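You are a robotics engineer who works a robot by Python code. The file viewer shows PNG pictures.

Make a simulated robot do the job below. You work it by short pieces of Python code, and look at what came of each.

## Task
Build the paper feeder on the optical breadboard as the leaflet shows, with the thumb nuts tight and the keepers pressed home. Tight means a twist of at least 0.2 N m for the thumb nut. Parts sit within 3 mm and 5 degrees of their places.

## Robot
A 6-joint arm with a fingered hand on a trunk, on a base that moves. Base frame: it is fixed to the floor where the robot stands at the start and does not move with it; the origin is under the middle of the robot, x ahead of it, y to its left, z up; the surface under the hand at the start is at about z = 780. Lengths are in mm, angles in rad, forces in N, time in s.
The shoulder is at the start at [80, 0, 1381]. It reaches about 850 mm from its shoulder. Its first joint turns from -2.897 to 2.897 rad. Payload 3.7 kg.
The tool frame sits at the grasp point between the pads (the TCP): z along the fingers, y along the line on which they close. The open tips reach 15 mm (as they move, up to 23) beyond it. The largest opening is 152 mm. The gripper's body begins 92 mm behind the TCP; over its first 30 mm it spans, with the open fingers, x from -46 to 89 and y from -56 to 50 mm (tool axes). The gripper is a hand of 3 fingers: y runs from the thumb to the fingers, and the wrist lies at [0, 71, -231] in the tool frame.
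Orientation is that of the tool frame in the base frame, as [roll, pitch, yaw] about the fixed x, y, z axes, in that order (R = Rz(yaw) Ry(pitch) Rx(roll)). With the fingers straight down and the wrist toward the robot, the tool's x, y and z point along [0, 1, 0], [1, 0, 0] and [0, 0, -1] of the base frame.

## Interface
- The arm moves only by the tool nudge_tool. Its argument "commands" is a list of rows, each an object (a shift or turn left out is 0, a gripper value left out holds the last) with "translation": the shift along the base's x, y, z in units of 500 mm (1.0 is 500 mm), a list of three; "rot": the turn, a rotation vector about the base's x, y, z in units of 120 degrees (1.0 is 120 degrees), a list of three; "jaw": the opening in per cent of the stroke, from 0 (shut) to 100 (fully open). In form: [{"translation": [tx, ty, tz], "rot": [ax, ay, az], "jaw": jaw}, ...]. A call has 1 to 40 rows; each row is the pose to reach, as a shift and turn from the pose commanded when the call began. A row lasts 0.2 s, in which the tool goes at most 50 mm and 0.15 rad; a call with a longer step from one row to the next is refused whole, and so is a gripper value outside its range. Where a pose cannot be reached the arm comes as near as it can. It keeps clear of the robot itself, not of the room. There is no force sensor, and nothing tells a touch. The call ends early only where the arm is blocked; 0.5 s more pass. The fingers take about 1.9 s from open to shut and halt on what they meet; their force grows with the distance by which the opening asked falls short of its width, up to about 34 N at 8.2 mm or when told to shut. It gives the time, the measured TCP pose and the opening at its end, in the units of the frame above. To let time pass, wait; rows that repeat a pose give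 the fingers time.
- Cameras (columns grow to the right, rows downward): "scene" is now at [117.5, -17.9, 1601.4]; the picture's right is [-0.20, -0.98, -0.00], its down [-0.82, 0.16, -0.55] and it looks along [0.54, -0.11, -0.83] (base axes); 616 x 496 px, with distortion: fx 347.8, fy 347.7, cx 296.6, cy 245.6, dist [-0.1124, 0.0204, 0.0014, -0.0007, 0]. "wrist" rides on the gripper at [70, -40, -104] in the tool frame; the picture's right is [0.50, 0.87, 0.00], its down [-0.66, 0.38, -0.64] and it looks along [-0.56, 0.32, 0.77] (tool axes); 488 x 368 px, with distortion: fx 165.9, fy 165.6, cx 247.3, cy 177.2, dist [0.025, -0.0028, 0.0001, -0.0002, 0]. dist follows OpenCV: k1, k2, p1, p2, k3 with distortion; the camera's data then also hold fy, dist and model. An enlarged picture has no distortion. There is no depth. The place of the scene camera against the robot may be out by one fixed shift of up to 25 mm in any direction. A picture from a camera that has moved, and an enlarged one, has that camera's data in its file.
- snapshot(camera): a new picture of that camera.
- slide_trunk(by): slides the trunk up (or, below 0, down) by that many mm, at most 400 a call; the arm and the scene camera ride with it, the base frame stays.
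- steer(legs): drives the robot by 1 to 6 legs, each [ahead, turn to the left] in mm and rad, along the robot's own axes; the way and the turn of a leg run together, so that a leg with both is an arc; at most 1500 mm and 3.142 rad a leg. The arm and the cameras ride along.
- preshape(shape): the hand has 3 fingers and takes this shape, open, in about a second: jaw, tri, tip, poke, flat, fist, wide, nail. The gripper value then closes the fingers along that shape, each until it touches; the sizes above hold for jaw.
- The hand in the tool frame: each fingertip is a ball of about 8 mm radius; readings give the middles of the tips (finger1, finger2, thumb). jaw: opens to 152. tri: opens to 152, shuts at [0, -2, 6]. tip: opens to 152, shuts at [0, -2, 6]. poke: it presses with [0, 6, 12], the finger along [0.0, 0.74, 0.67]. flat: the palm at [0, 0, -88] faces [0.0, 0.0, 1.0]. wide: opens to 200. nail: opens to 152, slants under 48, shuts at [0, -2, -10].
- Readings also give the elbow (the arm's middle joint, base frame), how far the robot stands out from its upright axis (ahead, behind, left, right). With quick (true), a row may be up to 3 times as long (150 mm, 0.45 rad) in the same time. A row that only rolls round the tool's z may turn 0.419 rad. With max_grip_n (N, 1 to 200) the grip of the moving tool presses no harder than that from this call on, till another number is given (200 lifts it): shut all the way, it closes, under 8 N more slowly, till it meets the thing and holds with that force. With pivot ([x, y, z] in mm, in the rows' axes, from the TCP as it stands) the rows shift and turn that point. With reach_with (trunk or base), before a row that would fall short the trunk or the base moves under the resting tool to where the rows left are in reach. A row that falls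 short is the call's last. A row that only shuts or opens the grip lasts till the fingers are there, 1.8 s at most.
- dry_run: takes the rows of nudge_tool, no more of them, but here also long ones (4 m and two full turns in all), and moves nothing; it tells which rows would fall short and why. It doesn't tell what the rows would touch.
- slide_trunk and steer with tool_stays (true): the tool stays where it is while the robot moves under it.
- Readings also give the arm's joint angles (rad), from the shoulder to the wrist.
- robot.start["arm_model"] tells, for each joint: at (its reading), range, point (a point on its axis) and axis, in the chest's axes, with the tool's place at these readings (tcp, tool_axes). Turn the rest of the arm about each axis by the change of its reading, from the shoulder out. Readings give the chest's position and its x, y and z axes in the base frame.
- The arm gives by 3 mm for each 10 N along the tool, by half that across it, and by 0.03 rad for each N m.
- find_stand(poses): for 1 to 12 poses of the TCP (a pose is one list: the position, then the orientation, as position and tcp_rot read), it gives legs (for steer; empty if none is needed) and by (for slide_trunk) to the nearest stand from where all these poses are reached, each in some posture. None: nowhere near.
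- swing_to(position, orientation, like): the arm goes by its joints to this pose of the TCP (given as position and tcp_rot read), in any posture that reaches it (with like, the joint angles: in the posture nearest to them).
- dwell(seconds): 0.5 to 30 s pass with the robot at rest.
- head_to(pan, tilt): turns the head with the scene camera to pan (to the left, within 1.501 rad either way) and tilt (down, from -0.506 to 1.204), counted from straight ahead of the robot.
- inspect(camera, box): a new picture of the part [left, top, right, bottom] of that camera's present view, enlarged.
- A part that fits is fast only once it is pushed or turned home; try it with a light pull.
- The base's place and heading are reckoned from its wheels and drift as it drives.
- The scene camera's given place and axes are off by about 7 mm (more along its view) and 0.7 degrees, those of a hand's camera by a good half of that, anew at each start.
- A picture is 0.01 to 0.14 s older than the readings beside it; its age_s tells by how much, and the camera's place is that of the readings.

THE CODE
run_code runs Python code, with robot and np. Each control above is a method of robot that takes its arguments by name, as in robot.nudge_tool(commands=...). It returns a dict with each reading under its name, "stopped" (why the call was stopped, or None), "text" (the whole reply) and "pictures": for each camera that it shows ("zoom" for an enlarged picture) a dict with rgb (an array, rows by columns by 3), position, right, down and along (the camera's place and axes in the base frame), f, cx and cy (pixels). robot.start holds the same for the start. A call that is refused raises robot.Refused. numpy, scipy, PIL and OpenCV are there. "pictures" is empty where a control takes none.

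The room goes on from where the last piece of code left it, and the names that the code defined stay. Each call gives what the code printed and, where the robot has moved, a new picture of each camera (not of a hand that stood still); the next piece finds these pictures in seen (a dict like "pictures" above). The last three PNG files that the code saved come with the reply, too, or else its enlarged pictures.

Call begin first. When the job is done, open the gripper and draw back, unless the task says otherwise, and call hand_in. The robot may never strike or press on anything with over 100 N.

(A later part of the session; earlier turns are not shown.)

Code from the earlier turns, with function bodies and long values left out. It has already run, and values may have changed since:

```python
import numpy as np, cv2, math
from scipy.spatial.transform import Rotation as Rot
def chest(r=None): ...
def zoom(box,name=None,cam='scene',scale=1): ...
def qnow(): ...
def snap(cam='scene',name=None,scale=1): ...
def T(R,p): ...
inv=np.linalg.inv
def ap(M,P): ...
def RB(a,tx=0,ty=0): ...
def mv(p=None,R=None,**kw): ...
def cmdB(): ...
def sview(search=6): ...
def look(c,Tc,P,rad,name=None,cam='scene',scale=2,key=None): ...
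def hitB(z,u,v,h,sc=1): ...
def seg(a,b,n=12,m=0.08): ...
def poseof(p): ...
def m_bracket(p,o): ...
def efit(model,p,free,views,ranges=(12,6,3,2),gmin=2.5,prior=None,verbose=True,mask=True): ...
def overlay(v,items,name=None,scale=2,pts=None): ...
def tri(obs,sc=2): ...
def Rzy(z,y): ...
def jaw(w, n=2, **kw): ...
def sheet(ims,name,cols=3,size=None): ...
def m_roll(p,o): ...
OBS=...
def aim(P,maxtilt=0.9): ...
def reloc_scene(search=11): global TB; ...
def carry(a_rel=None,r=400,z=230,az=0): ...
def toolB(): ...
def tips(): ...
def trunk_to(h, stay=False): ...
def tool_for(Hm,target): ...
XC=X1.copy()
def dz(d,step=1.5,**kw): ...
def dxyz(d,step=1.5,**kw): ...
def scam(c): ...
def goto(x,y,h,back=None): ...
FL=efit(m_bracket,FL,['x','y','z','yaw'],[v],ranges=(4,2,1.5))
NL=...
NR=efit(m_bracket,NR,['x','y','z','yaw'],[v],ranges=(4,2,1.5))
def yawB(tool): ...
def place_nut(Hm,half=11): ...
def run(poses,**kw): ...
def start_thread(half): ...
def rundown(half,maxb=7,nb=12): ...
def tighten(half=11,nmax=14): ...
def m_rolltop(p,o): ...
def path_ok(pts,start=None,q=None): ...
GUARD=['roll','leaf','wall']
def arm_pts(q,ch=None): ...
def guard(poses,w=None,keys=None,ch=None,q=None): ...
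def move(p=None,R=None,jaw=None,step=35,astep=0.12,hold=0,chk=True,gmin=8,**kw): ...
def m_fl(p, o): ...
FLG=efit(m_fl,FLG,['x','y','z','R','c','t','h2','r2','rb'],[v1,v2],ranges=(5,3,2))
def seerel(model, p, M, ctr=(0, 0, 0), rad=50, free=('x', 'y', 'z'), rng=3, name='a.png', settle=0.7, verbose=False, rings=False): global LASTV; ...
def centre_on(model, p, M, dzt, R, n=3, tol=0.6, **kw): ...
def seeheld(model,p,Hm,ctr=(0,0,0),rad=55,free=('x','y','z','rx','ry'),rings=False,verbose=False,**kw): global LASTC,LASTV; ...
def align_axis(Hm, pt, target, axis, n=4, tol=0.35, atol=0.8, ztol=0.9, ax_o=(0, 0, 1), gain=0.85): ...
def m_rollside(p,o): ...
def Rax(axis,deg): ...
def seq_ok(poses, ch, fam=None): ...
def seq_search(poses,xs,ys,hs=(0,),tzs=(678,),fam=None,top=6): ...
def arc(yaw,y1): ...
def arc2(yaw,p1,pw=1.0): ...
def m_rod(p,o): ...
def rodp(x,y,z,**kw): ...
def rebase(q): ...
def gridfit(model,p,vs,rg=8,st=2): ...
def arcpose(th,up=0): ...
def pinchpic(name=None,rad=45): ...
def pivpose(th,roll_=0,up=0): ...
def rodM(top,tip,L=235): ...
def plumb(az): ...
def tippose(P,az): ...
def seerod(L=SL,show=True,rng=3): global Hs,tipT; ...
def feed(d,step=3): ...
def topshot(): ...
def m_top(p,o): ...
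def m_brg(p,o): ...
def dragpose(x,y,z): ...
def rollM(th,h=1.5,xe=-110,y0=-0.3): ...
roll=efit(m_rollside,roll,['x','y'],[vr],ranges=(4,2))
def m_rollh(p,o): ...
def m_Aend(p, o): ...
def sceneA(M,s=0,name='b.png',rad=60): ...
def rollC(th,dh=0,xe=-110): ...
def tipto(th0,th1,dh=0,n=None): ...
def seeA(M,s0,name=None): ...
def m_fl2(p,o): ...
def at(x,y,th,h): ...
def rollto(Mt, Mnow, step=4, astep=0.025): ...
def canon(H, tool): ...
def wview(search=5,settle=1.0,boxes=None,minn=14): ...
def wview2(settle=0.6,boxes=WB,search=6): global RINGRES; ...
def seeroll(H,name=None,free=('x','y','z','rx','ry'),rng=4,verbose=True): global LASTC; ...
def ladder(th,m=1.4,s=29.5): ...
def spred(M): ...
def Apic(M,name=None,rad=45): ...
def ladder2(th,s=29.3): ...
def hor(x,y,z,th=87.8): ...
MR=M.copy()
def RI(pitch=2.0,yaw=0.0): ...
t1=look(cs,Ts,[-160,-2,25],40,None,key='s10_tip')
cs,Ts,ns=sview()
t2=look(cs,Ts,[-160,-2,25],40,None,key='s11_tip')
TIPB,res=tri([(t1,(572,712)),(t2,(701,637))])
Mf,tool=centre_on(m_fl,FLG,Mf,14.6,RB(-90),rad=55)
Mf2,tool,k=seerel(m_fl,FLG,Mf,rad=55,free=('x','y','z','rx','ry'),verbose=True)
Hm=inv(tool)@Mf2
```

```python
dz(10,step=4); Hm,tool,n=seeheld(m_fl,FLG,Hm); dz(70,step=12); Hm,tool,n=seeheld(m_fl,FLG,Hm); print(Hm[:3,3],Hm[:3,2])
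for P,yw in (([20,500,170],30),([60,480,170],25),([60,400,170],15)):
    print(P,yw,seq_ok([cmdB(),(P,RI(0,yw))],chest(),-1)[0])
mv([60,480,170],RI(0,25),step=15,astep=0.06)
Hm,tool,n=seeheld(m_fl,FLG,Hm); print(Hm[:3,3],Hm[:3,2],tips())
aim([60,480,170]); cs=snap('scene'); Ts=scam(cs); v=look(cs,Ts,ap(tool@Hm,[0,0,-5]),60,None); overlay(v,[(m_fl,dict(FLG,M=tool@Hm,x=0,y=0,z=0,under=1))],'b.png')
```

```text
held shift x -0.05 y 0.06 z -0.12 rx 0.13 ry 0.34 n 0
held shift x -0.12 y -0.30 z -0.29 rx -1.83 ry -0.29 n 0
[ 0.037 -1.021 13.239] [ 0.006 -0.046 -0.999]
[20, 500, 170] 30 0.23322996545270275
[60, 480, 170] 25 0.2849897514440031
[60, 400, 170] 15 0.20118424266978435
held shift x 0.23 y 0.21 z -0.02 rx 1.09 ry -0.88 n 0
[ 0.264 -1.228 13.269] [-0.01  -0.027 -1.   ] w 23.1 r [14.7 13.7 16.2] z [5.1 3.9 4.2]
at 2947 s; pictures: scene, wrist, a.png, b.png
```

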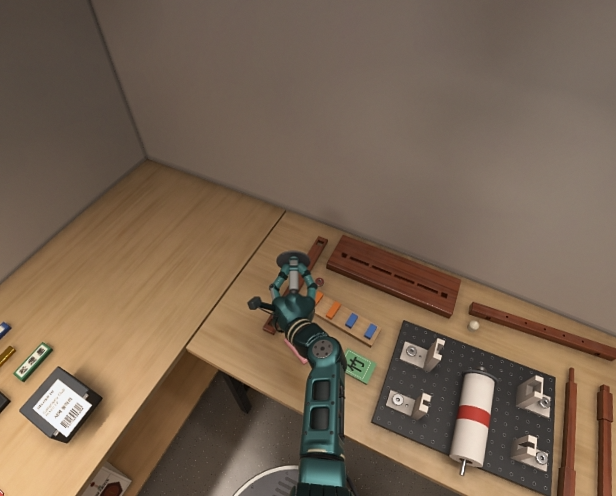

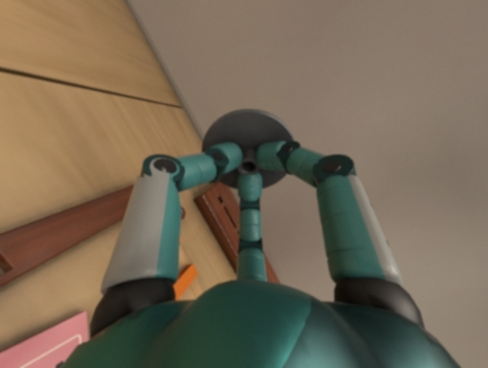

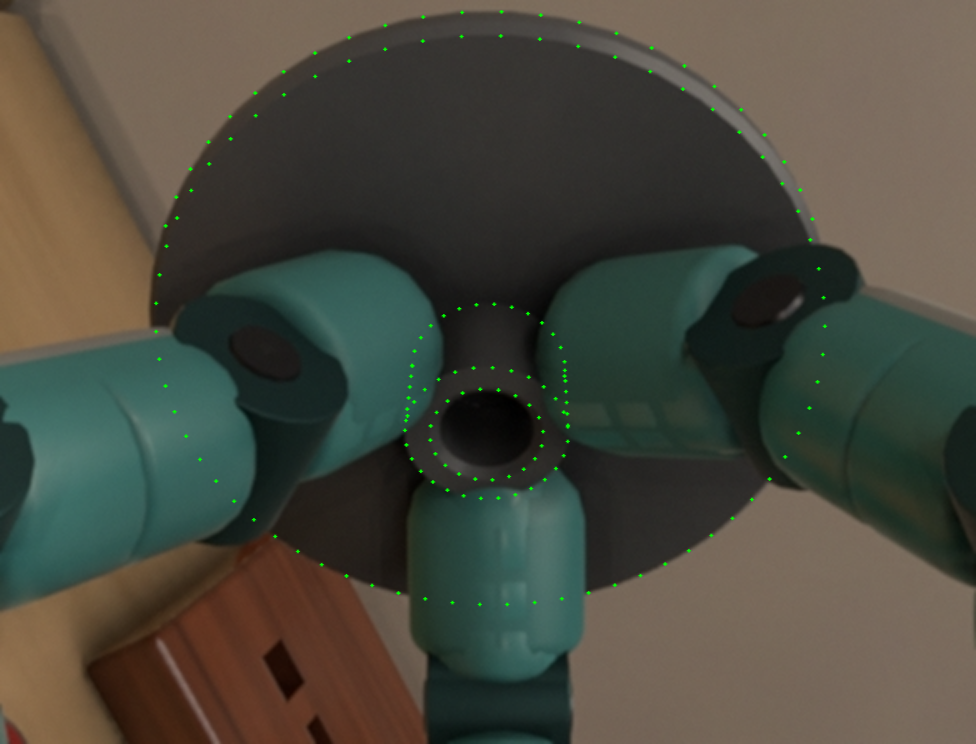

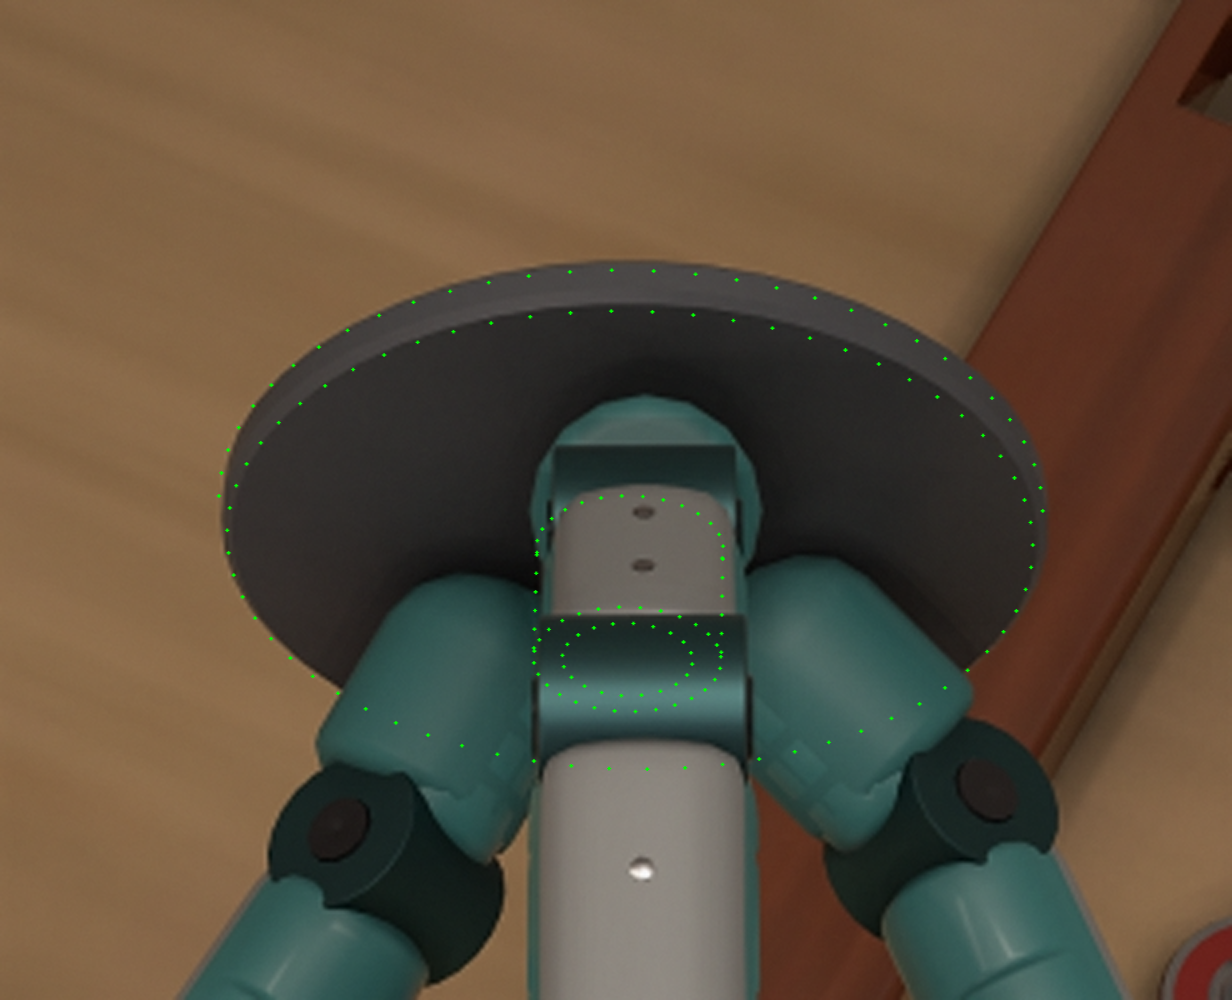

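```python
GUARD[:]=['roll','leaf','wall','table','FL_up','NL_up']
cands=[]
for P in ([0,460,330],[-40,440,330],[-40,440,380],[0,460,400]):
    for pt in (45,55,65):
        cands.append((round(seq_ok([cmdB(),(P,RI(pt,25))],chest())[0],2),P,pt))
print(cands)
ok=[c_ for c_ in cands if c_[0]>0.05 and path_ok([(c_[1],RI(c_[2],25))])]
ok.sort(key=lambda c_:-(c_[2]+(c_[1][2]-330)*0.15)); print(ok[0])
mv(ok[0][1],RI(ok[0][2],25),step=15,astep=0.06)
Hm,tool,n=seeheld(m_fl,FLG,Hm,name=None); print(Hm[:3,3],Hm[:3,2],tips())
aim(ok[0][1]); cs=snap('scene'); Ts=scam(cs); vh=look(cs,Ts,ap(tool@Hm,[0,0,-10]),55,None); overlay(vh,[(m_fl,dict(FLG,M=tool@Hm,x=0,y=0,z=0,under=1))],'b.png')
```

```text
[(np.float64(0.28), [0, 460, 330], 45), (np.float64(0.32), [0, 460, 330], 55), (np.float64(0.32), [0, 460, 330], 65), (np.float64(0.18), [-40, 440, 330], 45), (np.float64(0.26), [-40, 440, 330], 55), (np.float64(0.3), [-40, 440, 330], 65), (np.float64(0.14), [-40, 440, 380], 45), (np.float64(0.22), [-40, 440, 380], 55), (np.float64(0.27), [-40, 440, 380], 65), (np.float64(0.25), [0, 460, 400], 45), (np.float64(0.29), [0, 460, 400], 55), (np.float64(0.32), [0, 460, 400], 65)]
(np.float64(0.32), [0, 460, 400], 65)
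held shift x -0.04 y 0.31 z -0.00 rx 1.30 ry 1.26 n 0
[ 0.224 -1.533 13.28 ] [ 0.012 -0.004 -1.   ] w 22.9 r [13.3 13.7 16.2] z [4.6 3.9 4.2]
at 2954 s; pictures: scene, wrist, b.png
```

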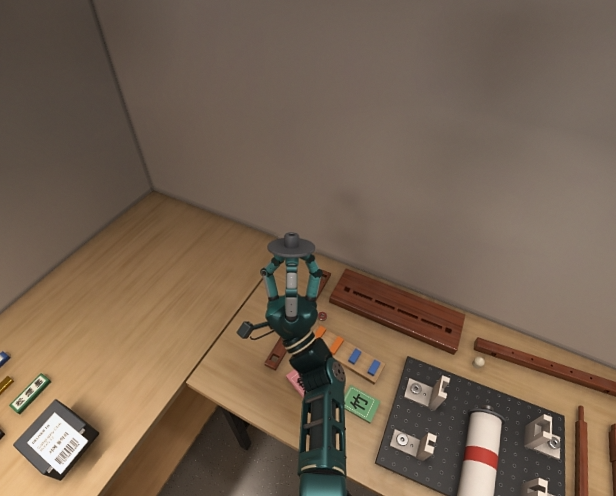

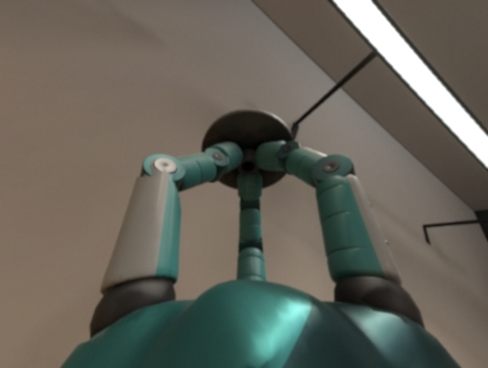

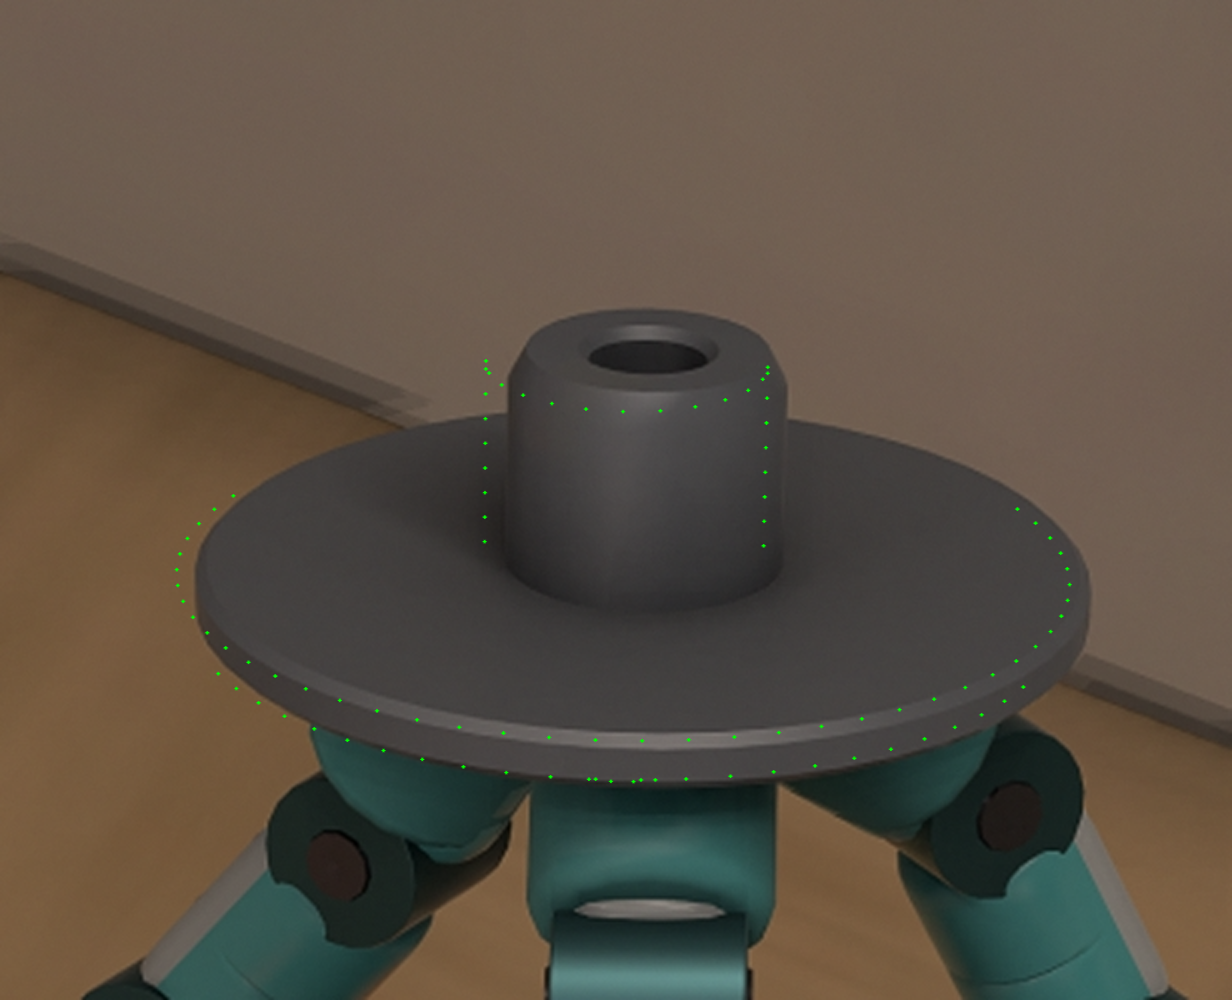

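```python
FLG.update(h1=20)
mv([40,330,370],RI(0,5),step=20,astep=0.06)
goto(-800,170,0,back=True)
trunk_to(440)
print(cmdB()[0],qnow())
reloc_scene()
Hm,tool,n=seeheld(m_fl,FLG,Hm,name=None); print(Hm[:3,3],Hm[:3,2],tips())
aim([-120,0,30]); cs,Ts,ns=sview(); print(ns); t3=look(cs,Ts,[-160,-2,25],45,None,key='s12_tip')
overlay(t3,[(m_roll,dict(roll,M=MR,x=0,y=0,z=0))],'b.png',pts=[TIPB])
```

```text
legs [[0.0, 0.19], [-324.25, 0.0], [0.0, -0.2]] gap 353
[-273.92   260.556  189.659] [-0.073 -0.136  0.     2.335  0.665 -1.126  0.595]
reloc scene 96 0.01 [ 1.836 -3.545  0.872 -0.    -0.001 -0.004]
base [-801.404  168.712   -0.139]
held shift x -0.11 y 0.10 z -0.18 rx -1.05 ry -0.55 n 0
[ 0.111 -1.629 13.46 ] [ 0.003 -0.022 -1.   ] w 22.9 r [14.2 14.  16.2] z [3.8 3.8 4.2]
95
at 2972 s; pictures: scene, wrist, loc.png, b.png
```

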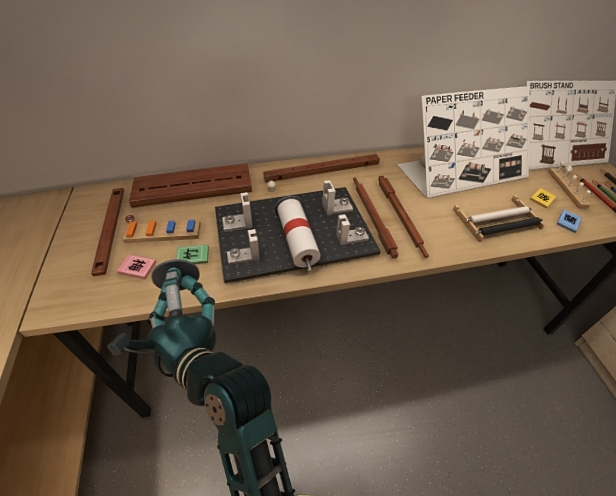

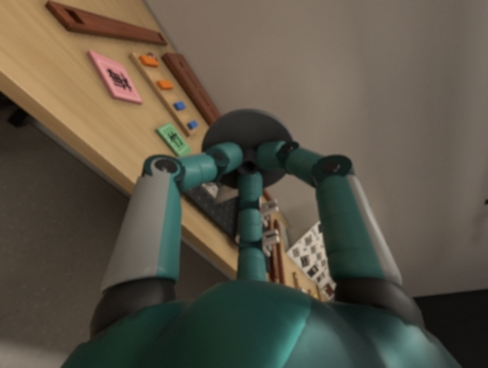

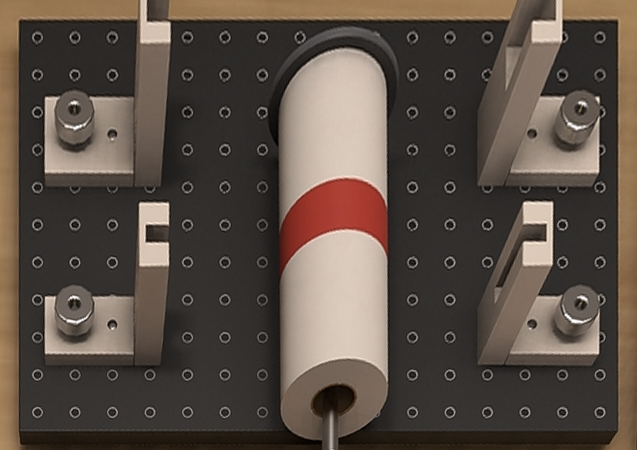

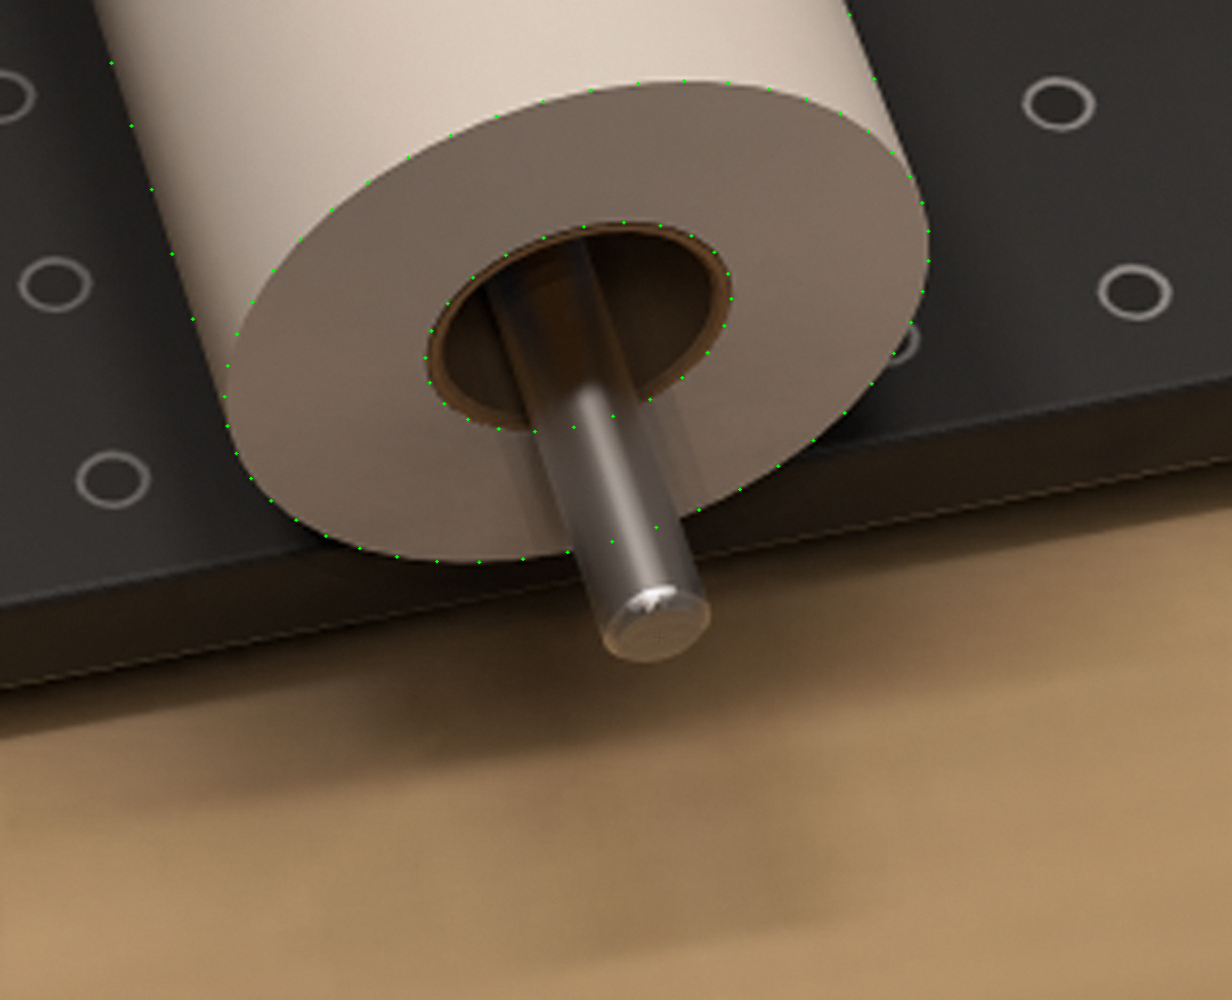

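```python
TIPB,res=tri([(t1,(572,712)),(t2,(701,637)),(t3,(658,633))]); print(TIPB,res,ap(inv(MR),TIPB))
for h in (-15,-16,-17,-18,-19,-20):
    print(h,'board foot',np.round(hitB(t3,1000,500,h,2)[0],1),np.round(hitB(t3,200,649,h,2)[0],1),' edge t2',np.round(hitB(t2,1020,872,h,2)[:2],1),' edge t1',np.round(hitB(t1,100,948,h,2)[:2],1))
print('board top edge',hitB(t3,1000,418,0,2),hitB(t3,200,567,0,2))
t4=look(cs,Ts,[-190,-2,-10],45,None); 
def m_edge(p,o): return [seg([p['ex']-0.0435*60,-60,p['ez']],[p['ex']+0.0435*60,60,p['ez']],40)],[]
overlay(t4,[(m_edge,dict(x=0,y=0,z=0,ex=-195,ez=-17))],'a.png'); overlay(t2,[(m_edge,dict(x=0,y=0,z=0,ex=-195,ez=-17))],'b.png')
```

```text
[-172.012   -2.124   21.881] [array([-1.5, -1.1]), array([ 0.6, -0.9]), array([0.7, 0.8])] [  9.868  -0.038 -27.985]
-15 board foot -135.2 -135.1  edge t2 [-195.2  -23.6]  edge t1 [-191.7   29.5]
-16 board foot -134.4 -134.3  edge t2 [-195.   -23.8]  edge t1 [-191.6   29.6]
-17 board foot -133.6 -133.5  edge t2 [-194.8  -24.1]  edge t1 [-191.5   29.8]
-18 board foot -132.8 -132.7  edge t2 [-194.6  -24.3]  edge t1 [-191.4   29.9]
-19 board foot -132.0 -131.9  edge t2 [-194.4  -24.6]  edge t1 [-191.3   30. ]
-20 board foot -131.2 -131.2  edge t2 [-194.2  -24.8]  edge t1 [-191.2   30.1]
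board top edge [-137.316  -45.494    0.   ] [-137.403   31.994    0.   ]
at 2972 s; pictures: a.png, b.png
```

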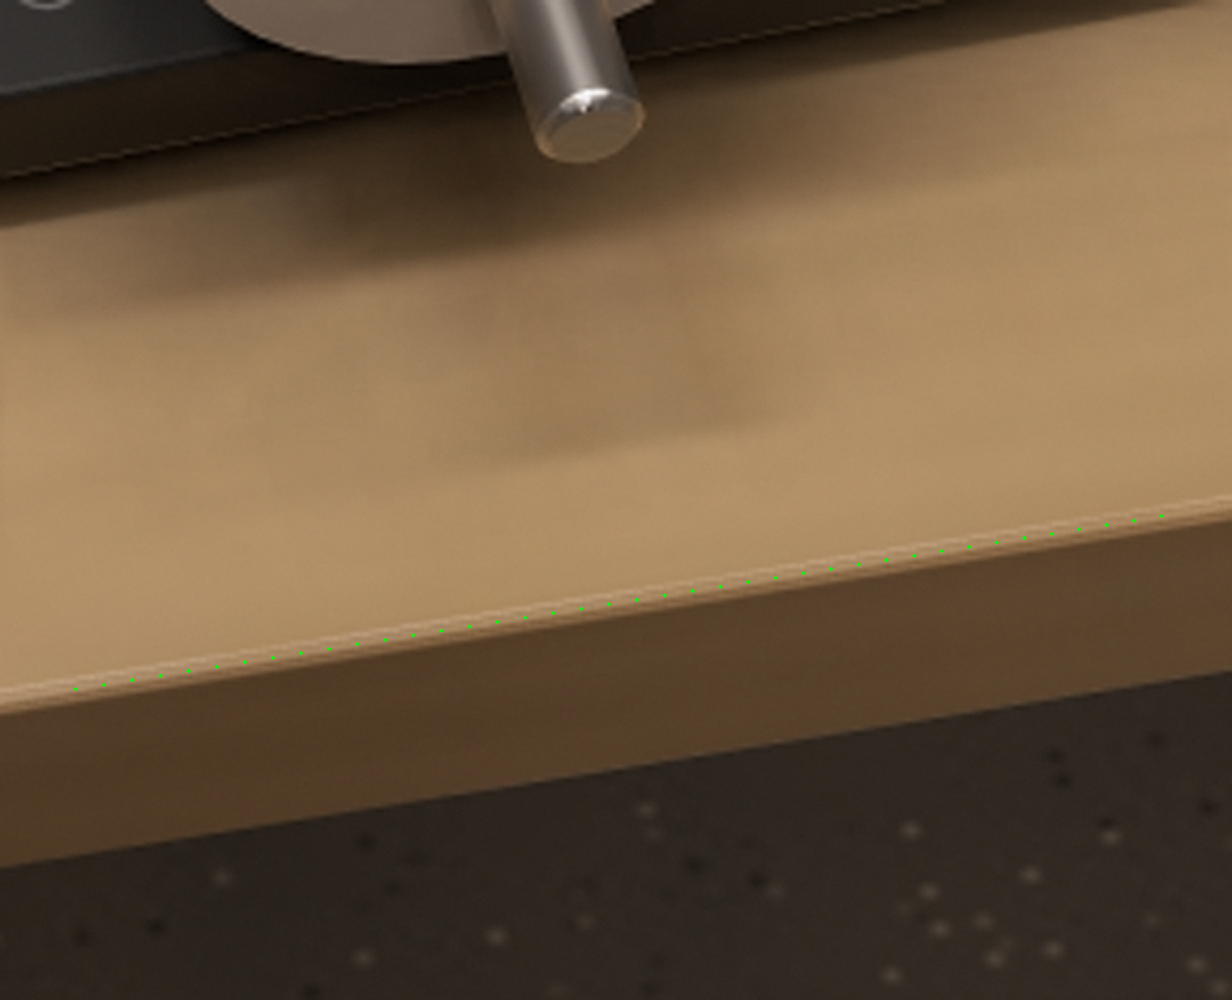

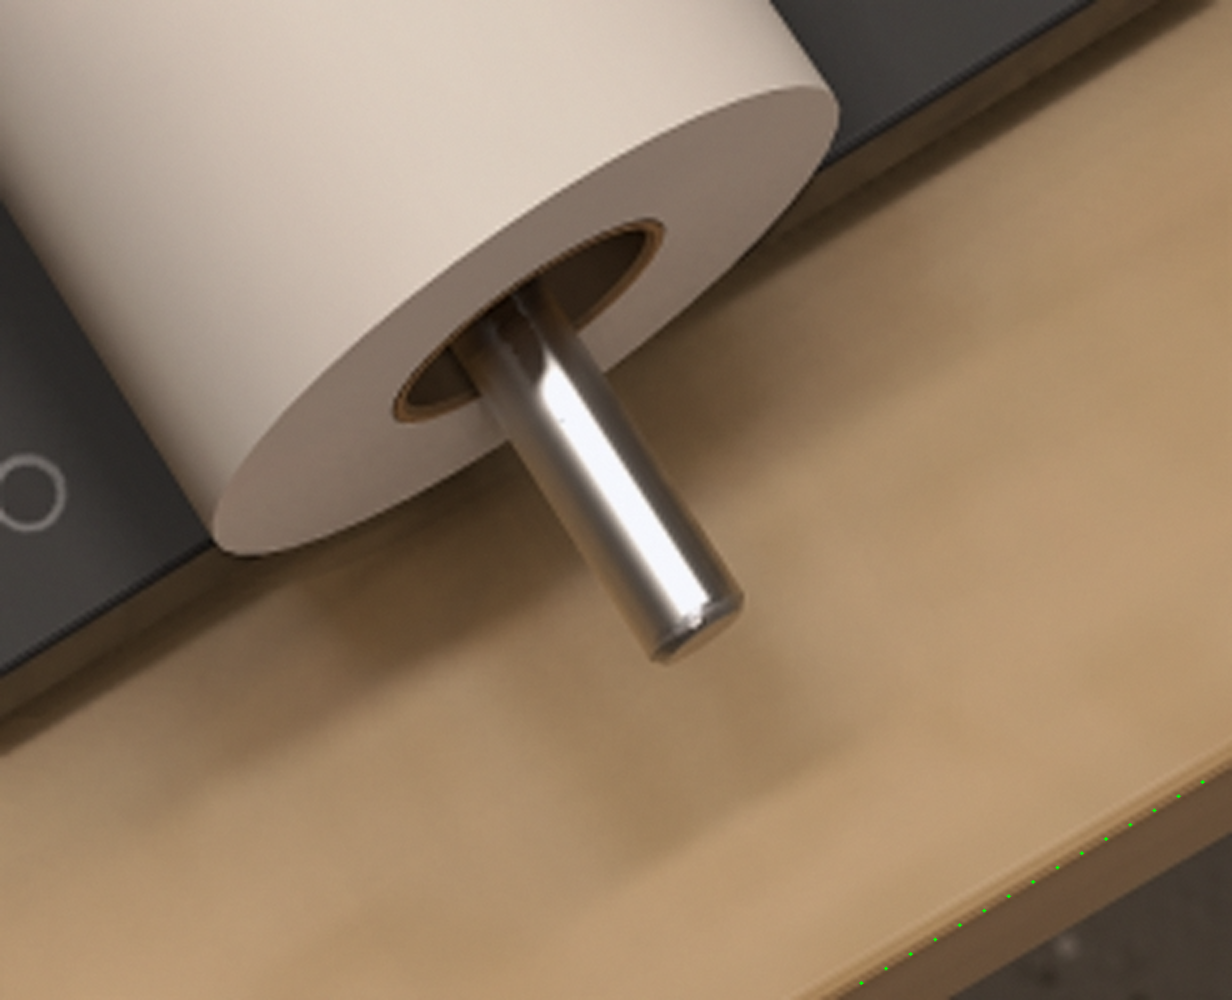

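```python
ZT=-17.7
def flM(P,pitch,yaw=0.7):
    # flange pose with the centre of the big hub's end at P, hub pointing +X, pitched up by pitch
    R=RI(pitch,yaw)@np.diag([1,-1,-1.]); return T(R,np.array(P,float)-R@np.array([0,0,-25.]))
def despin(Hm):
    # in-hand pose with the spin about the axis taken out
    z=Hm[:3,2]; x=np.array([1.,0,0]); x-=z*(x@z); x/=np.linalg.norm(x); return T(np.c_[x,np.cross(z,x),z],Hm[:3,3])
Hm=despin(Hm)
GUARD[:]=['leaf','wall','table','board','NL_up','NR_up']
mv(*tool_for(Hm,flM([-235,-2,110],-3)),step=25)
mv(*tool_for(Hm,flM([-200,-2,24],-3)),step=12)
cw,Tw,n=wview2(boxes=([60,0,250,145],[150,40,330,180],[0,60,180,200],[230,150,400,280])); print(n,RINGRES,(Tw@inv(XC))[:3,3],toolB()[:3,3])
v=zoom([60,20,400,276],None,'wrist'); v=dict(v); v['T']=Tw
overlay(v,[(m_roll,dict(roll,M=MR,x=0,y=0,z=0)),(m_bracket,NL),(m_bracket,FL),(m_bracket,NR)],'a.png')
cs,Ts,ns=sview(); vs_=look(cs,Ts,[-195,-2,24],65,None); overlay(vs_,[(m_fl,dict(FLG,M=Tw@inv(XC)@Hm,x=0,y=0,z=0,under=1))],'b.png',pts=[TIPB])
```

```text
31 0.05165571014756172 [-237.478   -5.611   27.144] [-239.168   -5.041   27.059]
at 2977 s; pictures: scene, wrist, a.png, b.png
```

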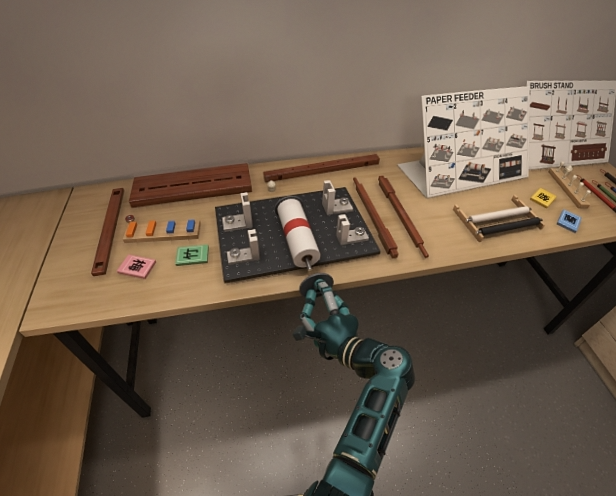

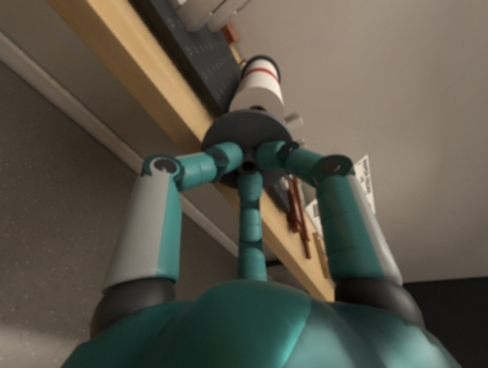

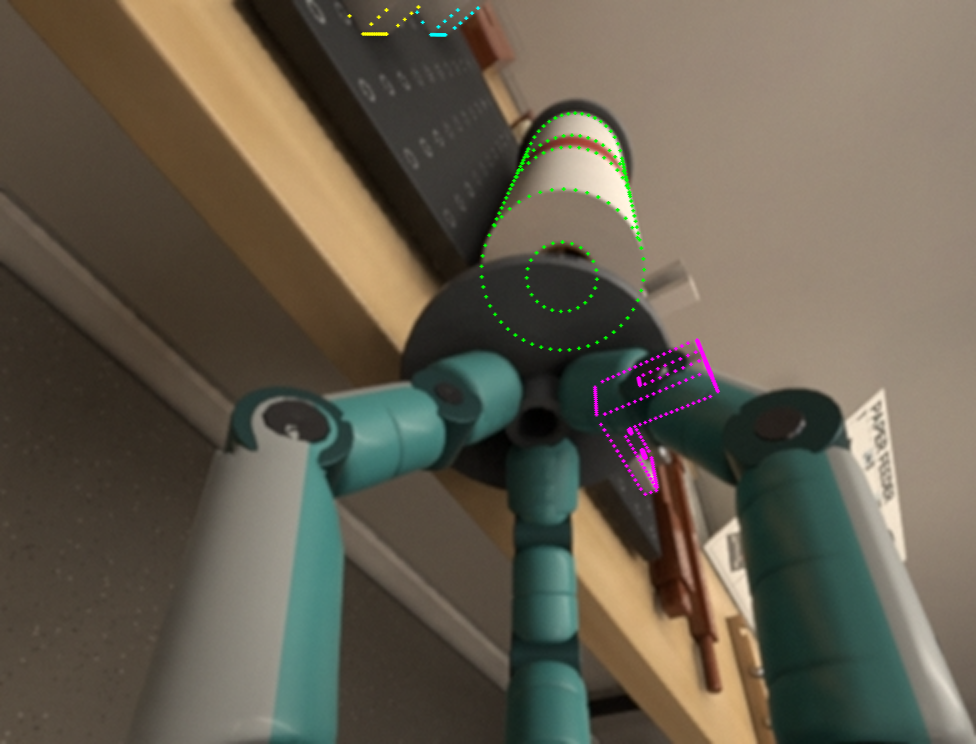

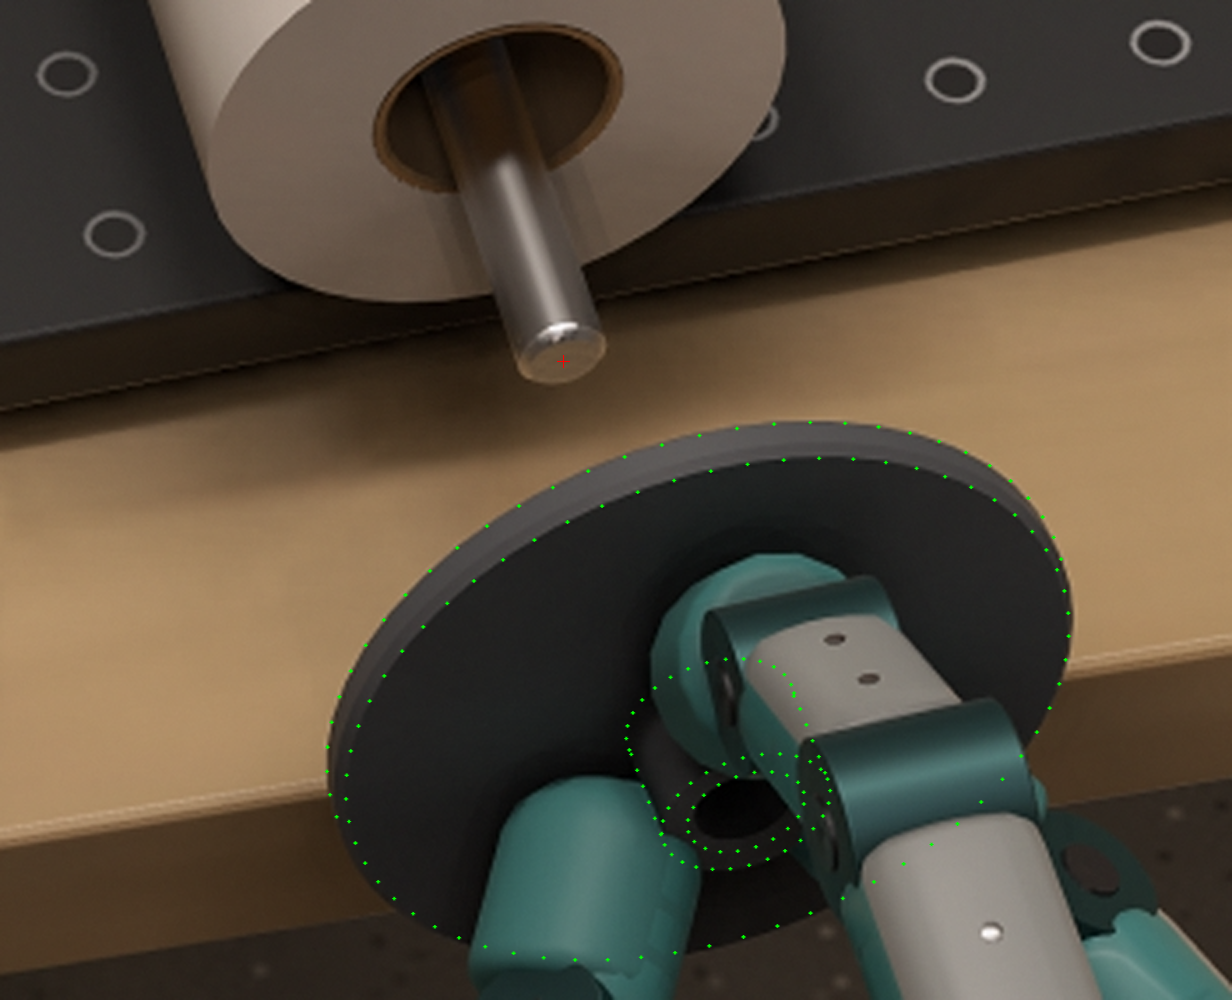

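```python
print(Hm)
print(MR,TIPB)
print(toolB(),cmdB())
```

```text
[[ 1.     0.     0.003  0.111]
 [ 0.    -1.    -0.022 -1.629]
 [ 0.003  0.022 -1.    13.46 ]
 [ 0.     0.     0.     1.   ]]
[[   0.032   -0.013    0.999 -144.357]
 [   0.       1.       0.013   -1.729]
 [  -0.999   -0.       0.032   32.634]
 [   0.       0.       0.       1.   ]] [-172.012   -2.124   21.881]
[[   0.038    0.057    0.998 -239.168]
 [   0.5     -0.866    0.03    -5.041]
 [   0.865    0.497   -0.062   27.059]
 [   0.       0.       0.       1.   ]] (array([-238.299,   -4.213,   26.85 ]), array([[ 0.037,  0.059,  0.998],
       [ 0.5  , -0.865,  0.033],
       [ 0.865,  0.498, -0.061]]))
at 2977 s; pictures: none, as the robot has not moved
```

```python
BX=([60,0,250,145],[150,40,330,180],[0,60,180,200],[230,150,400,280])
c,Tc,n=wview2(boxes=BX); print(n,RINGRES); tool=Tc@inv(XC); print(tool)
from PIL import Image
Image.fromarray(c['rgb']).resize((976,736)).save('w.png')
cs,Ts,ns=sview(); print(ns)
v=look(cs,Ts,TIPB,70,'s.png')
Image.fromarray(cs['rgb']).resize((1232,992)).save('sf.png')
```

```text
29 0.04614735617916413
[[   0.037    0.057    0.998 -237.545]
 [   0.497   -0.867    0.032   -5.598]
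 [   0.867    0.495   -0.06    27.138]
 [   0.       0.       0.       1.   ]]
95
at 2978 s; pictures: scene, wrist, w.png, s.png, sf.png
```

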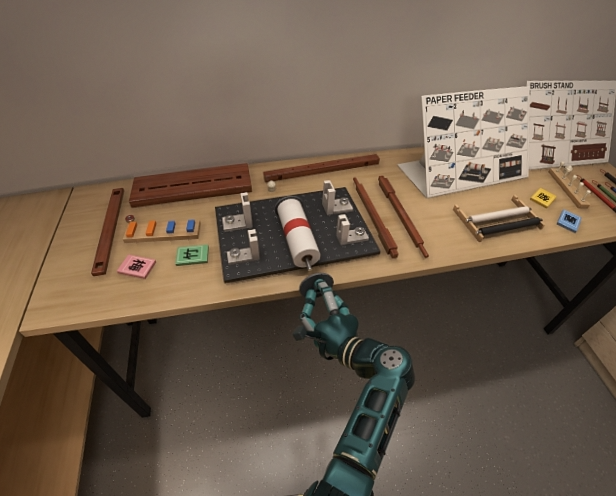

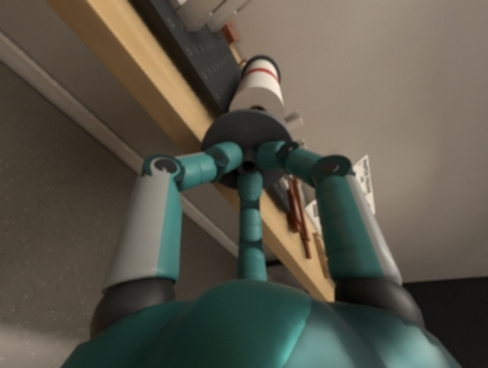

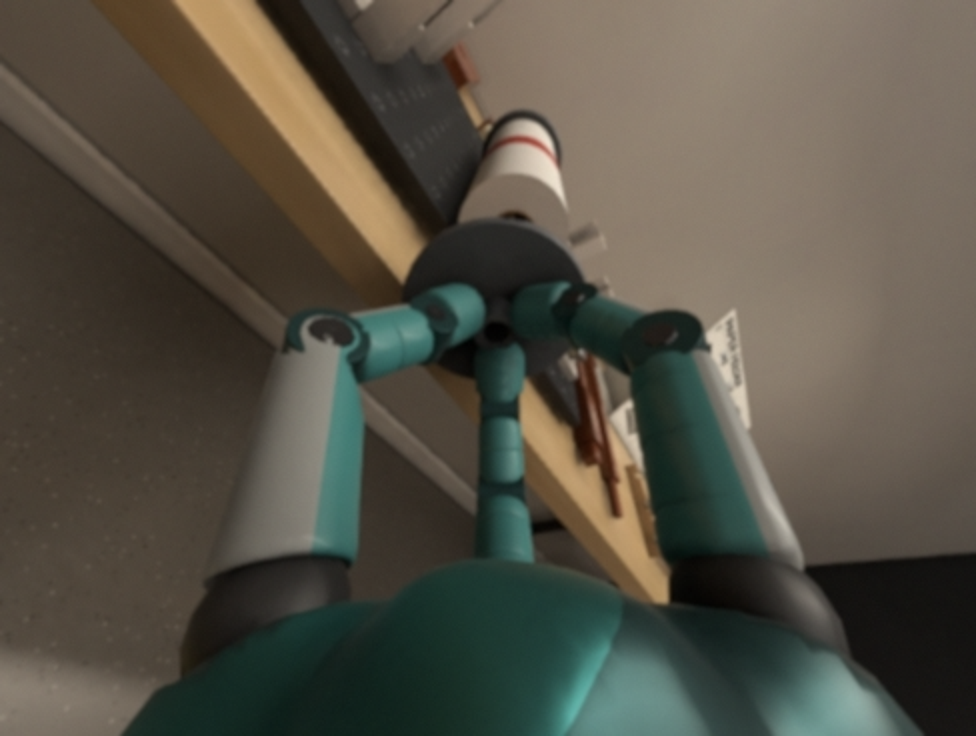

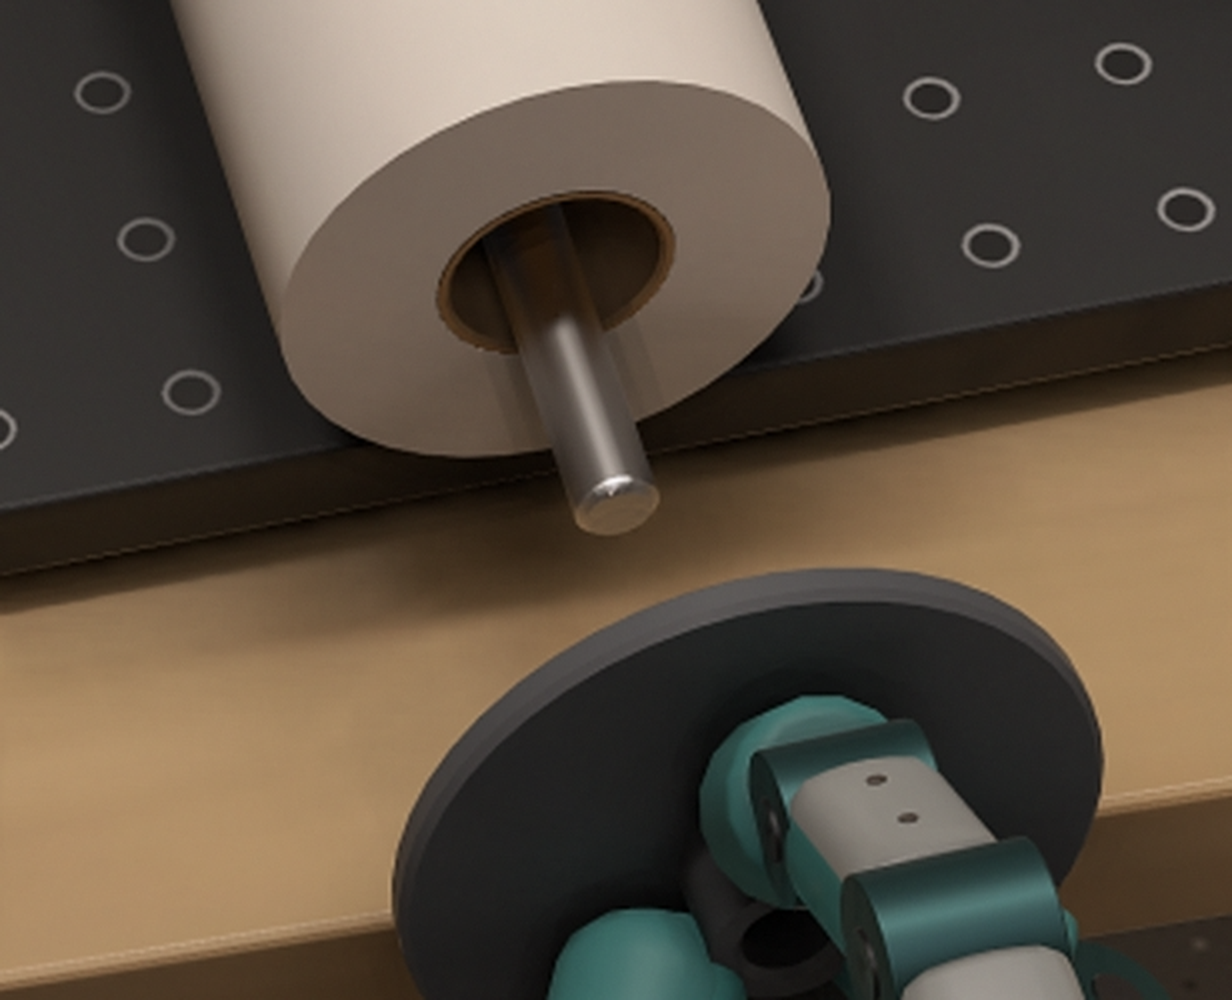

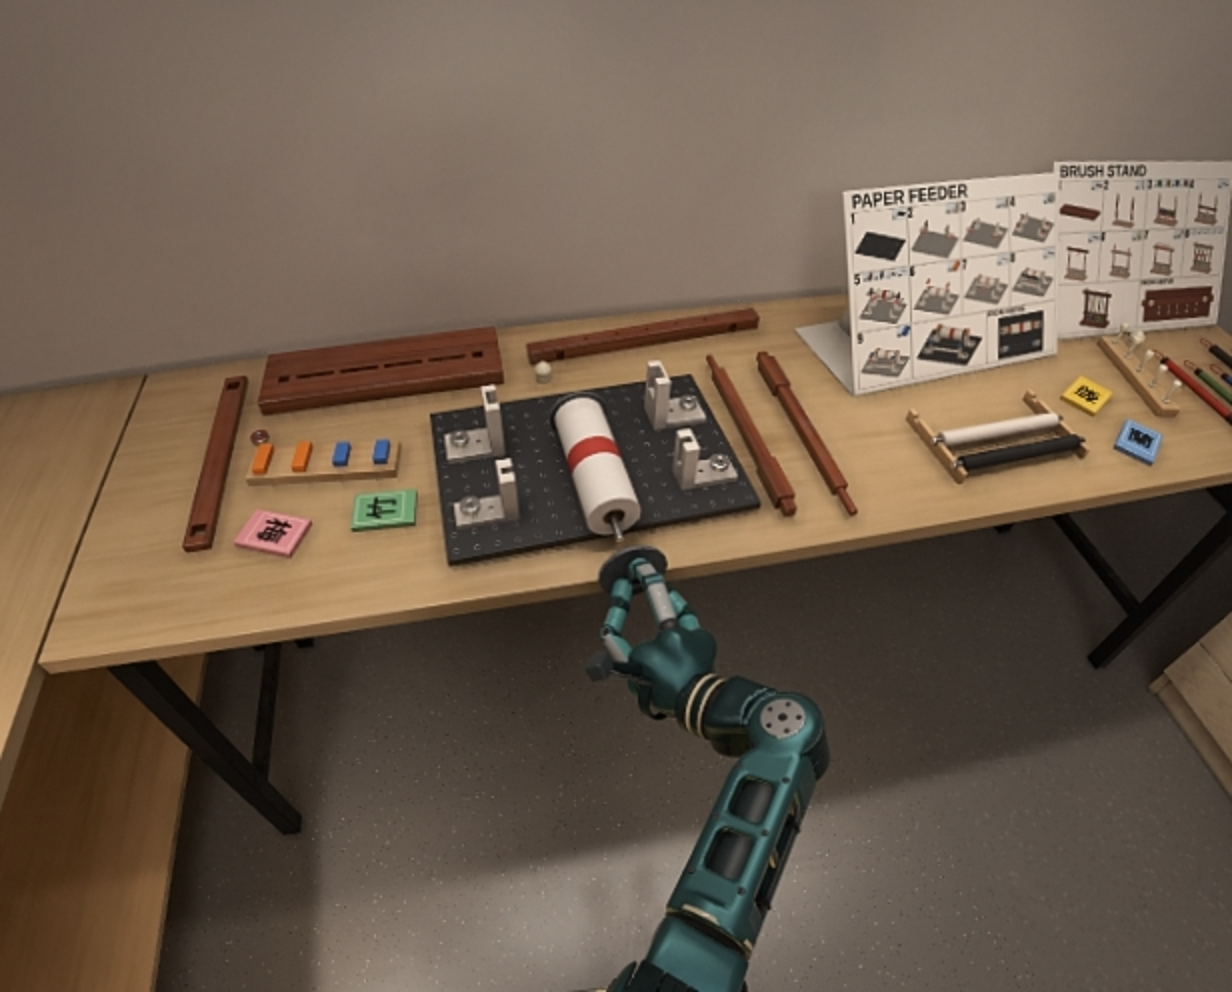

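```python
def flsee(Mexp,name='f.png',free=('x','y','z','rx','ry'),model=None,p=None,rad=60):
    model=model or m_fl; p=p or FLG
    c,Tc,n=wview2(boxes=BX); tool=Tc@inv(XC)
    M0=tool@Hm
    vw=look(c,Tc,M0[:3,3],rad,None,'wrist')
    cs,Ts,ns=sview(); vs=look(cs,Ts,M0[:3,3]+[25,0,0],rad+15,None)
    q=dict(p,M=M0,x=0,y=0,z=0,yaw=0,rx=0,ry=0)
    q=efit(model,q,list(free),[vw,vs],ranges=(4,3,2),verbose=True)
    M=poseof(q)
    if name: sheet([overlay(vs,[(model,q)]),overlay(vw,[(model,q)])],name,cols=2)
    global LASTVS; LASTVS=vs
    return M,tool,n,ns
def rep(M): 
    e=ap(M,[0,0,-25.]); a=-M[:3,2]
    print('hub end',e.round(2),'pitch %.2f yaw %.2f'%(np.degrees(np.arcsin(a[2])),np.degrees(np.arctan2(a[1],a[0]))))
M,tool,n,ns=flsee(None); rep(M); rep(tool@Hm); print(n,ns)
Mt=flM([-178,-2.1,23.2],-3)
Mt[:3,:3]=Rot.align_vectors([Mt[:3,2]],[M[:3,2]])[0].as_matrix()@M[:3,:3]
rollto(Mt,M,step=3)
M,tool,n,ns=flsee(None); rep(M); rep(tool@Hm); print(n,ns)
```

```text
fit n [74, 92] med 0.19 x=-0.26(0.04) y=0.21(0.04) z=-0.04(0.05) rx=0.47(0.11) ry=1.49(0.07)
hub end [-199.24   -3.57   23.37] pitch -4.48 yaw 0.29
hub end [-199.22   -3.47   24.37] pitch -2.95 yaw 0.62
30 95
fit n [74, 98] med 0.2 x=-0.22(0.04) y=0.22(0.04) z=-0.06(0.06) rx=0.13(0.10) ry=1.09(0.09)
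hub end [-177.29   -1.76   23.5 ] pitch -2.48 yaw 0.71
hub end [-177.33   -1.65   24.24] pitch -1.47 yaw 1.15
34 95
at 2981 s; pictures: scene, wrist
```

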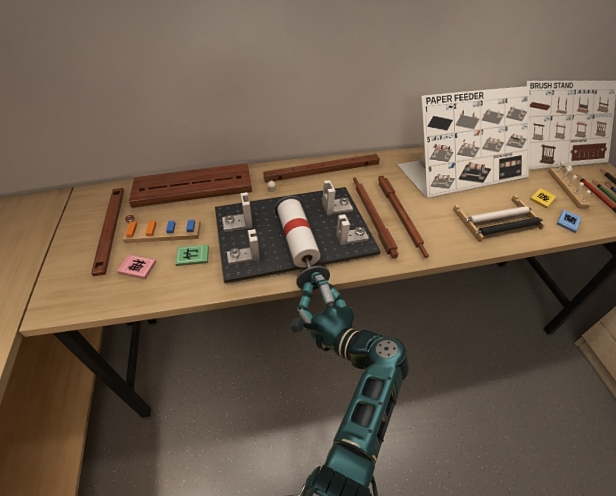

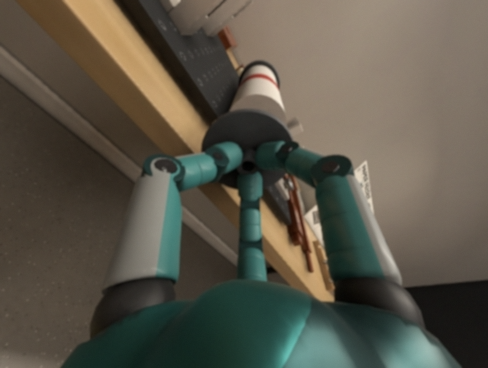

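View f.png

```text
The path f.png is not an absolute path, it should start with `/`. Maybe you meant /f.png?
```

```python
import os; print(os.getcwd())
im=Image.open('f.png'); im.save('g.png')
```

```text
/workdir/runs/start0
at 2981 s; pictures: none, as the robot has not moved
```

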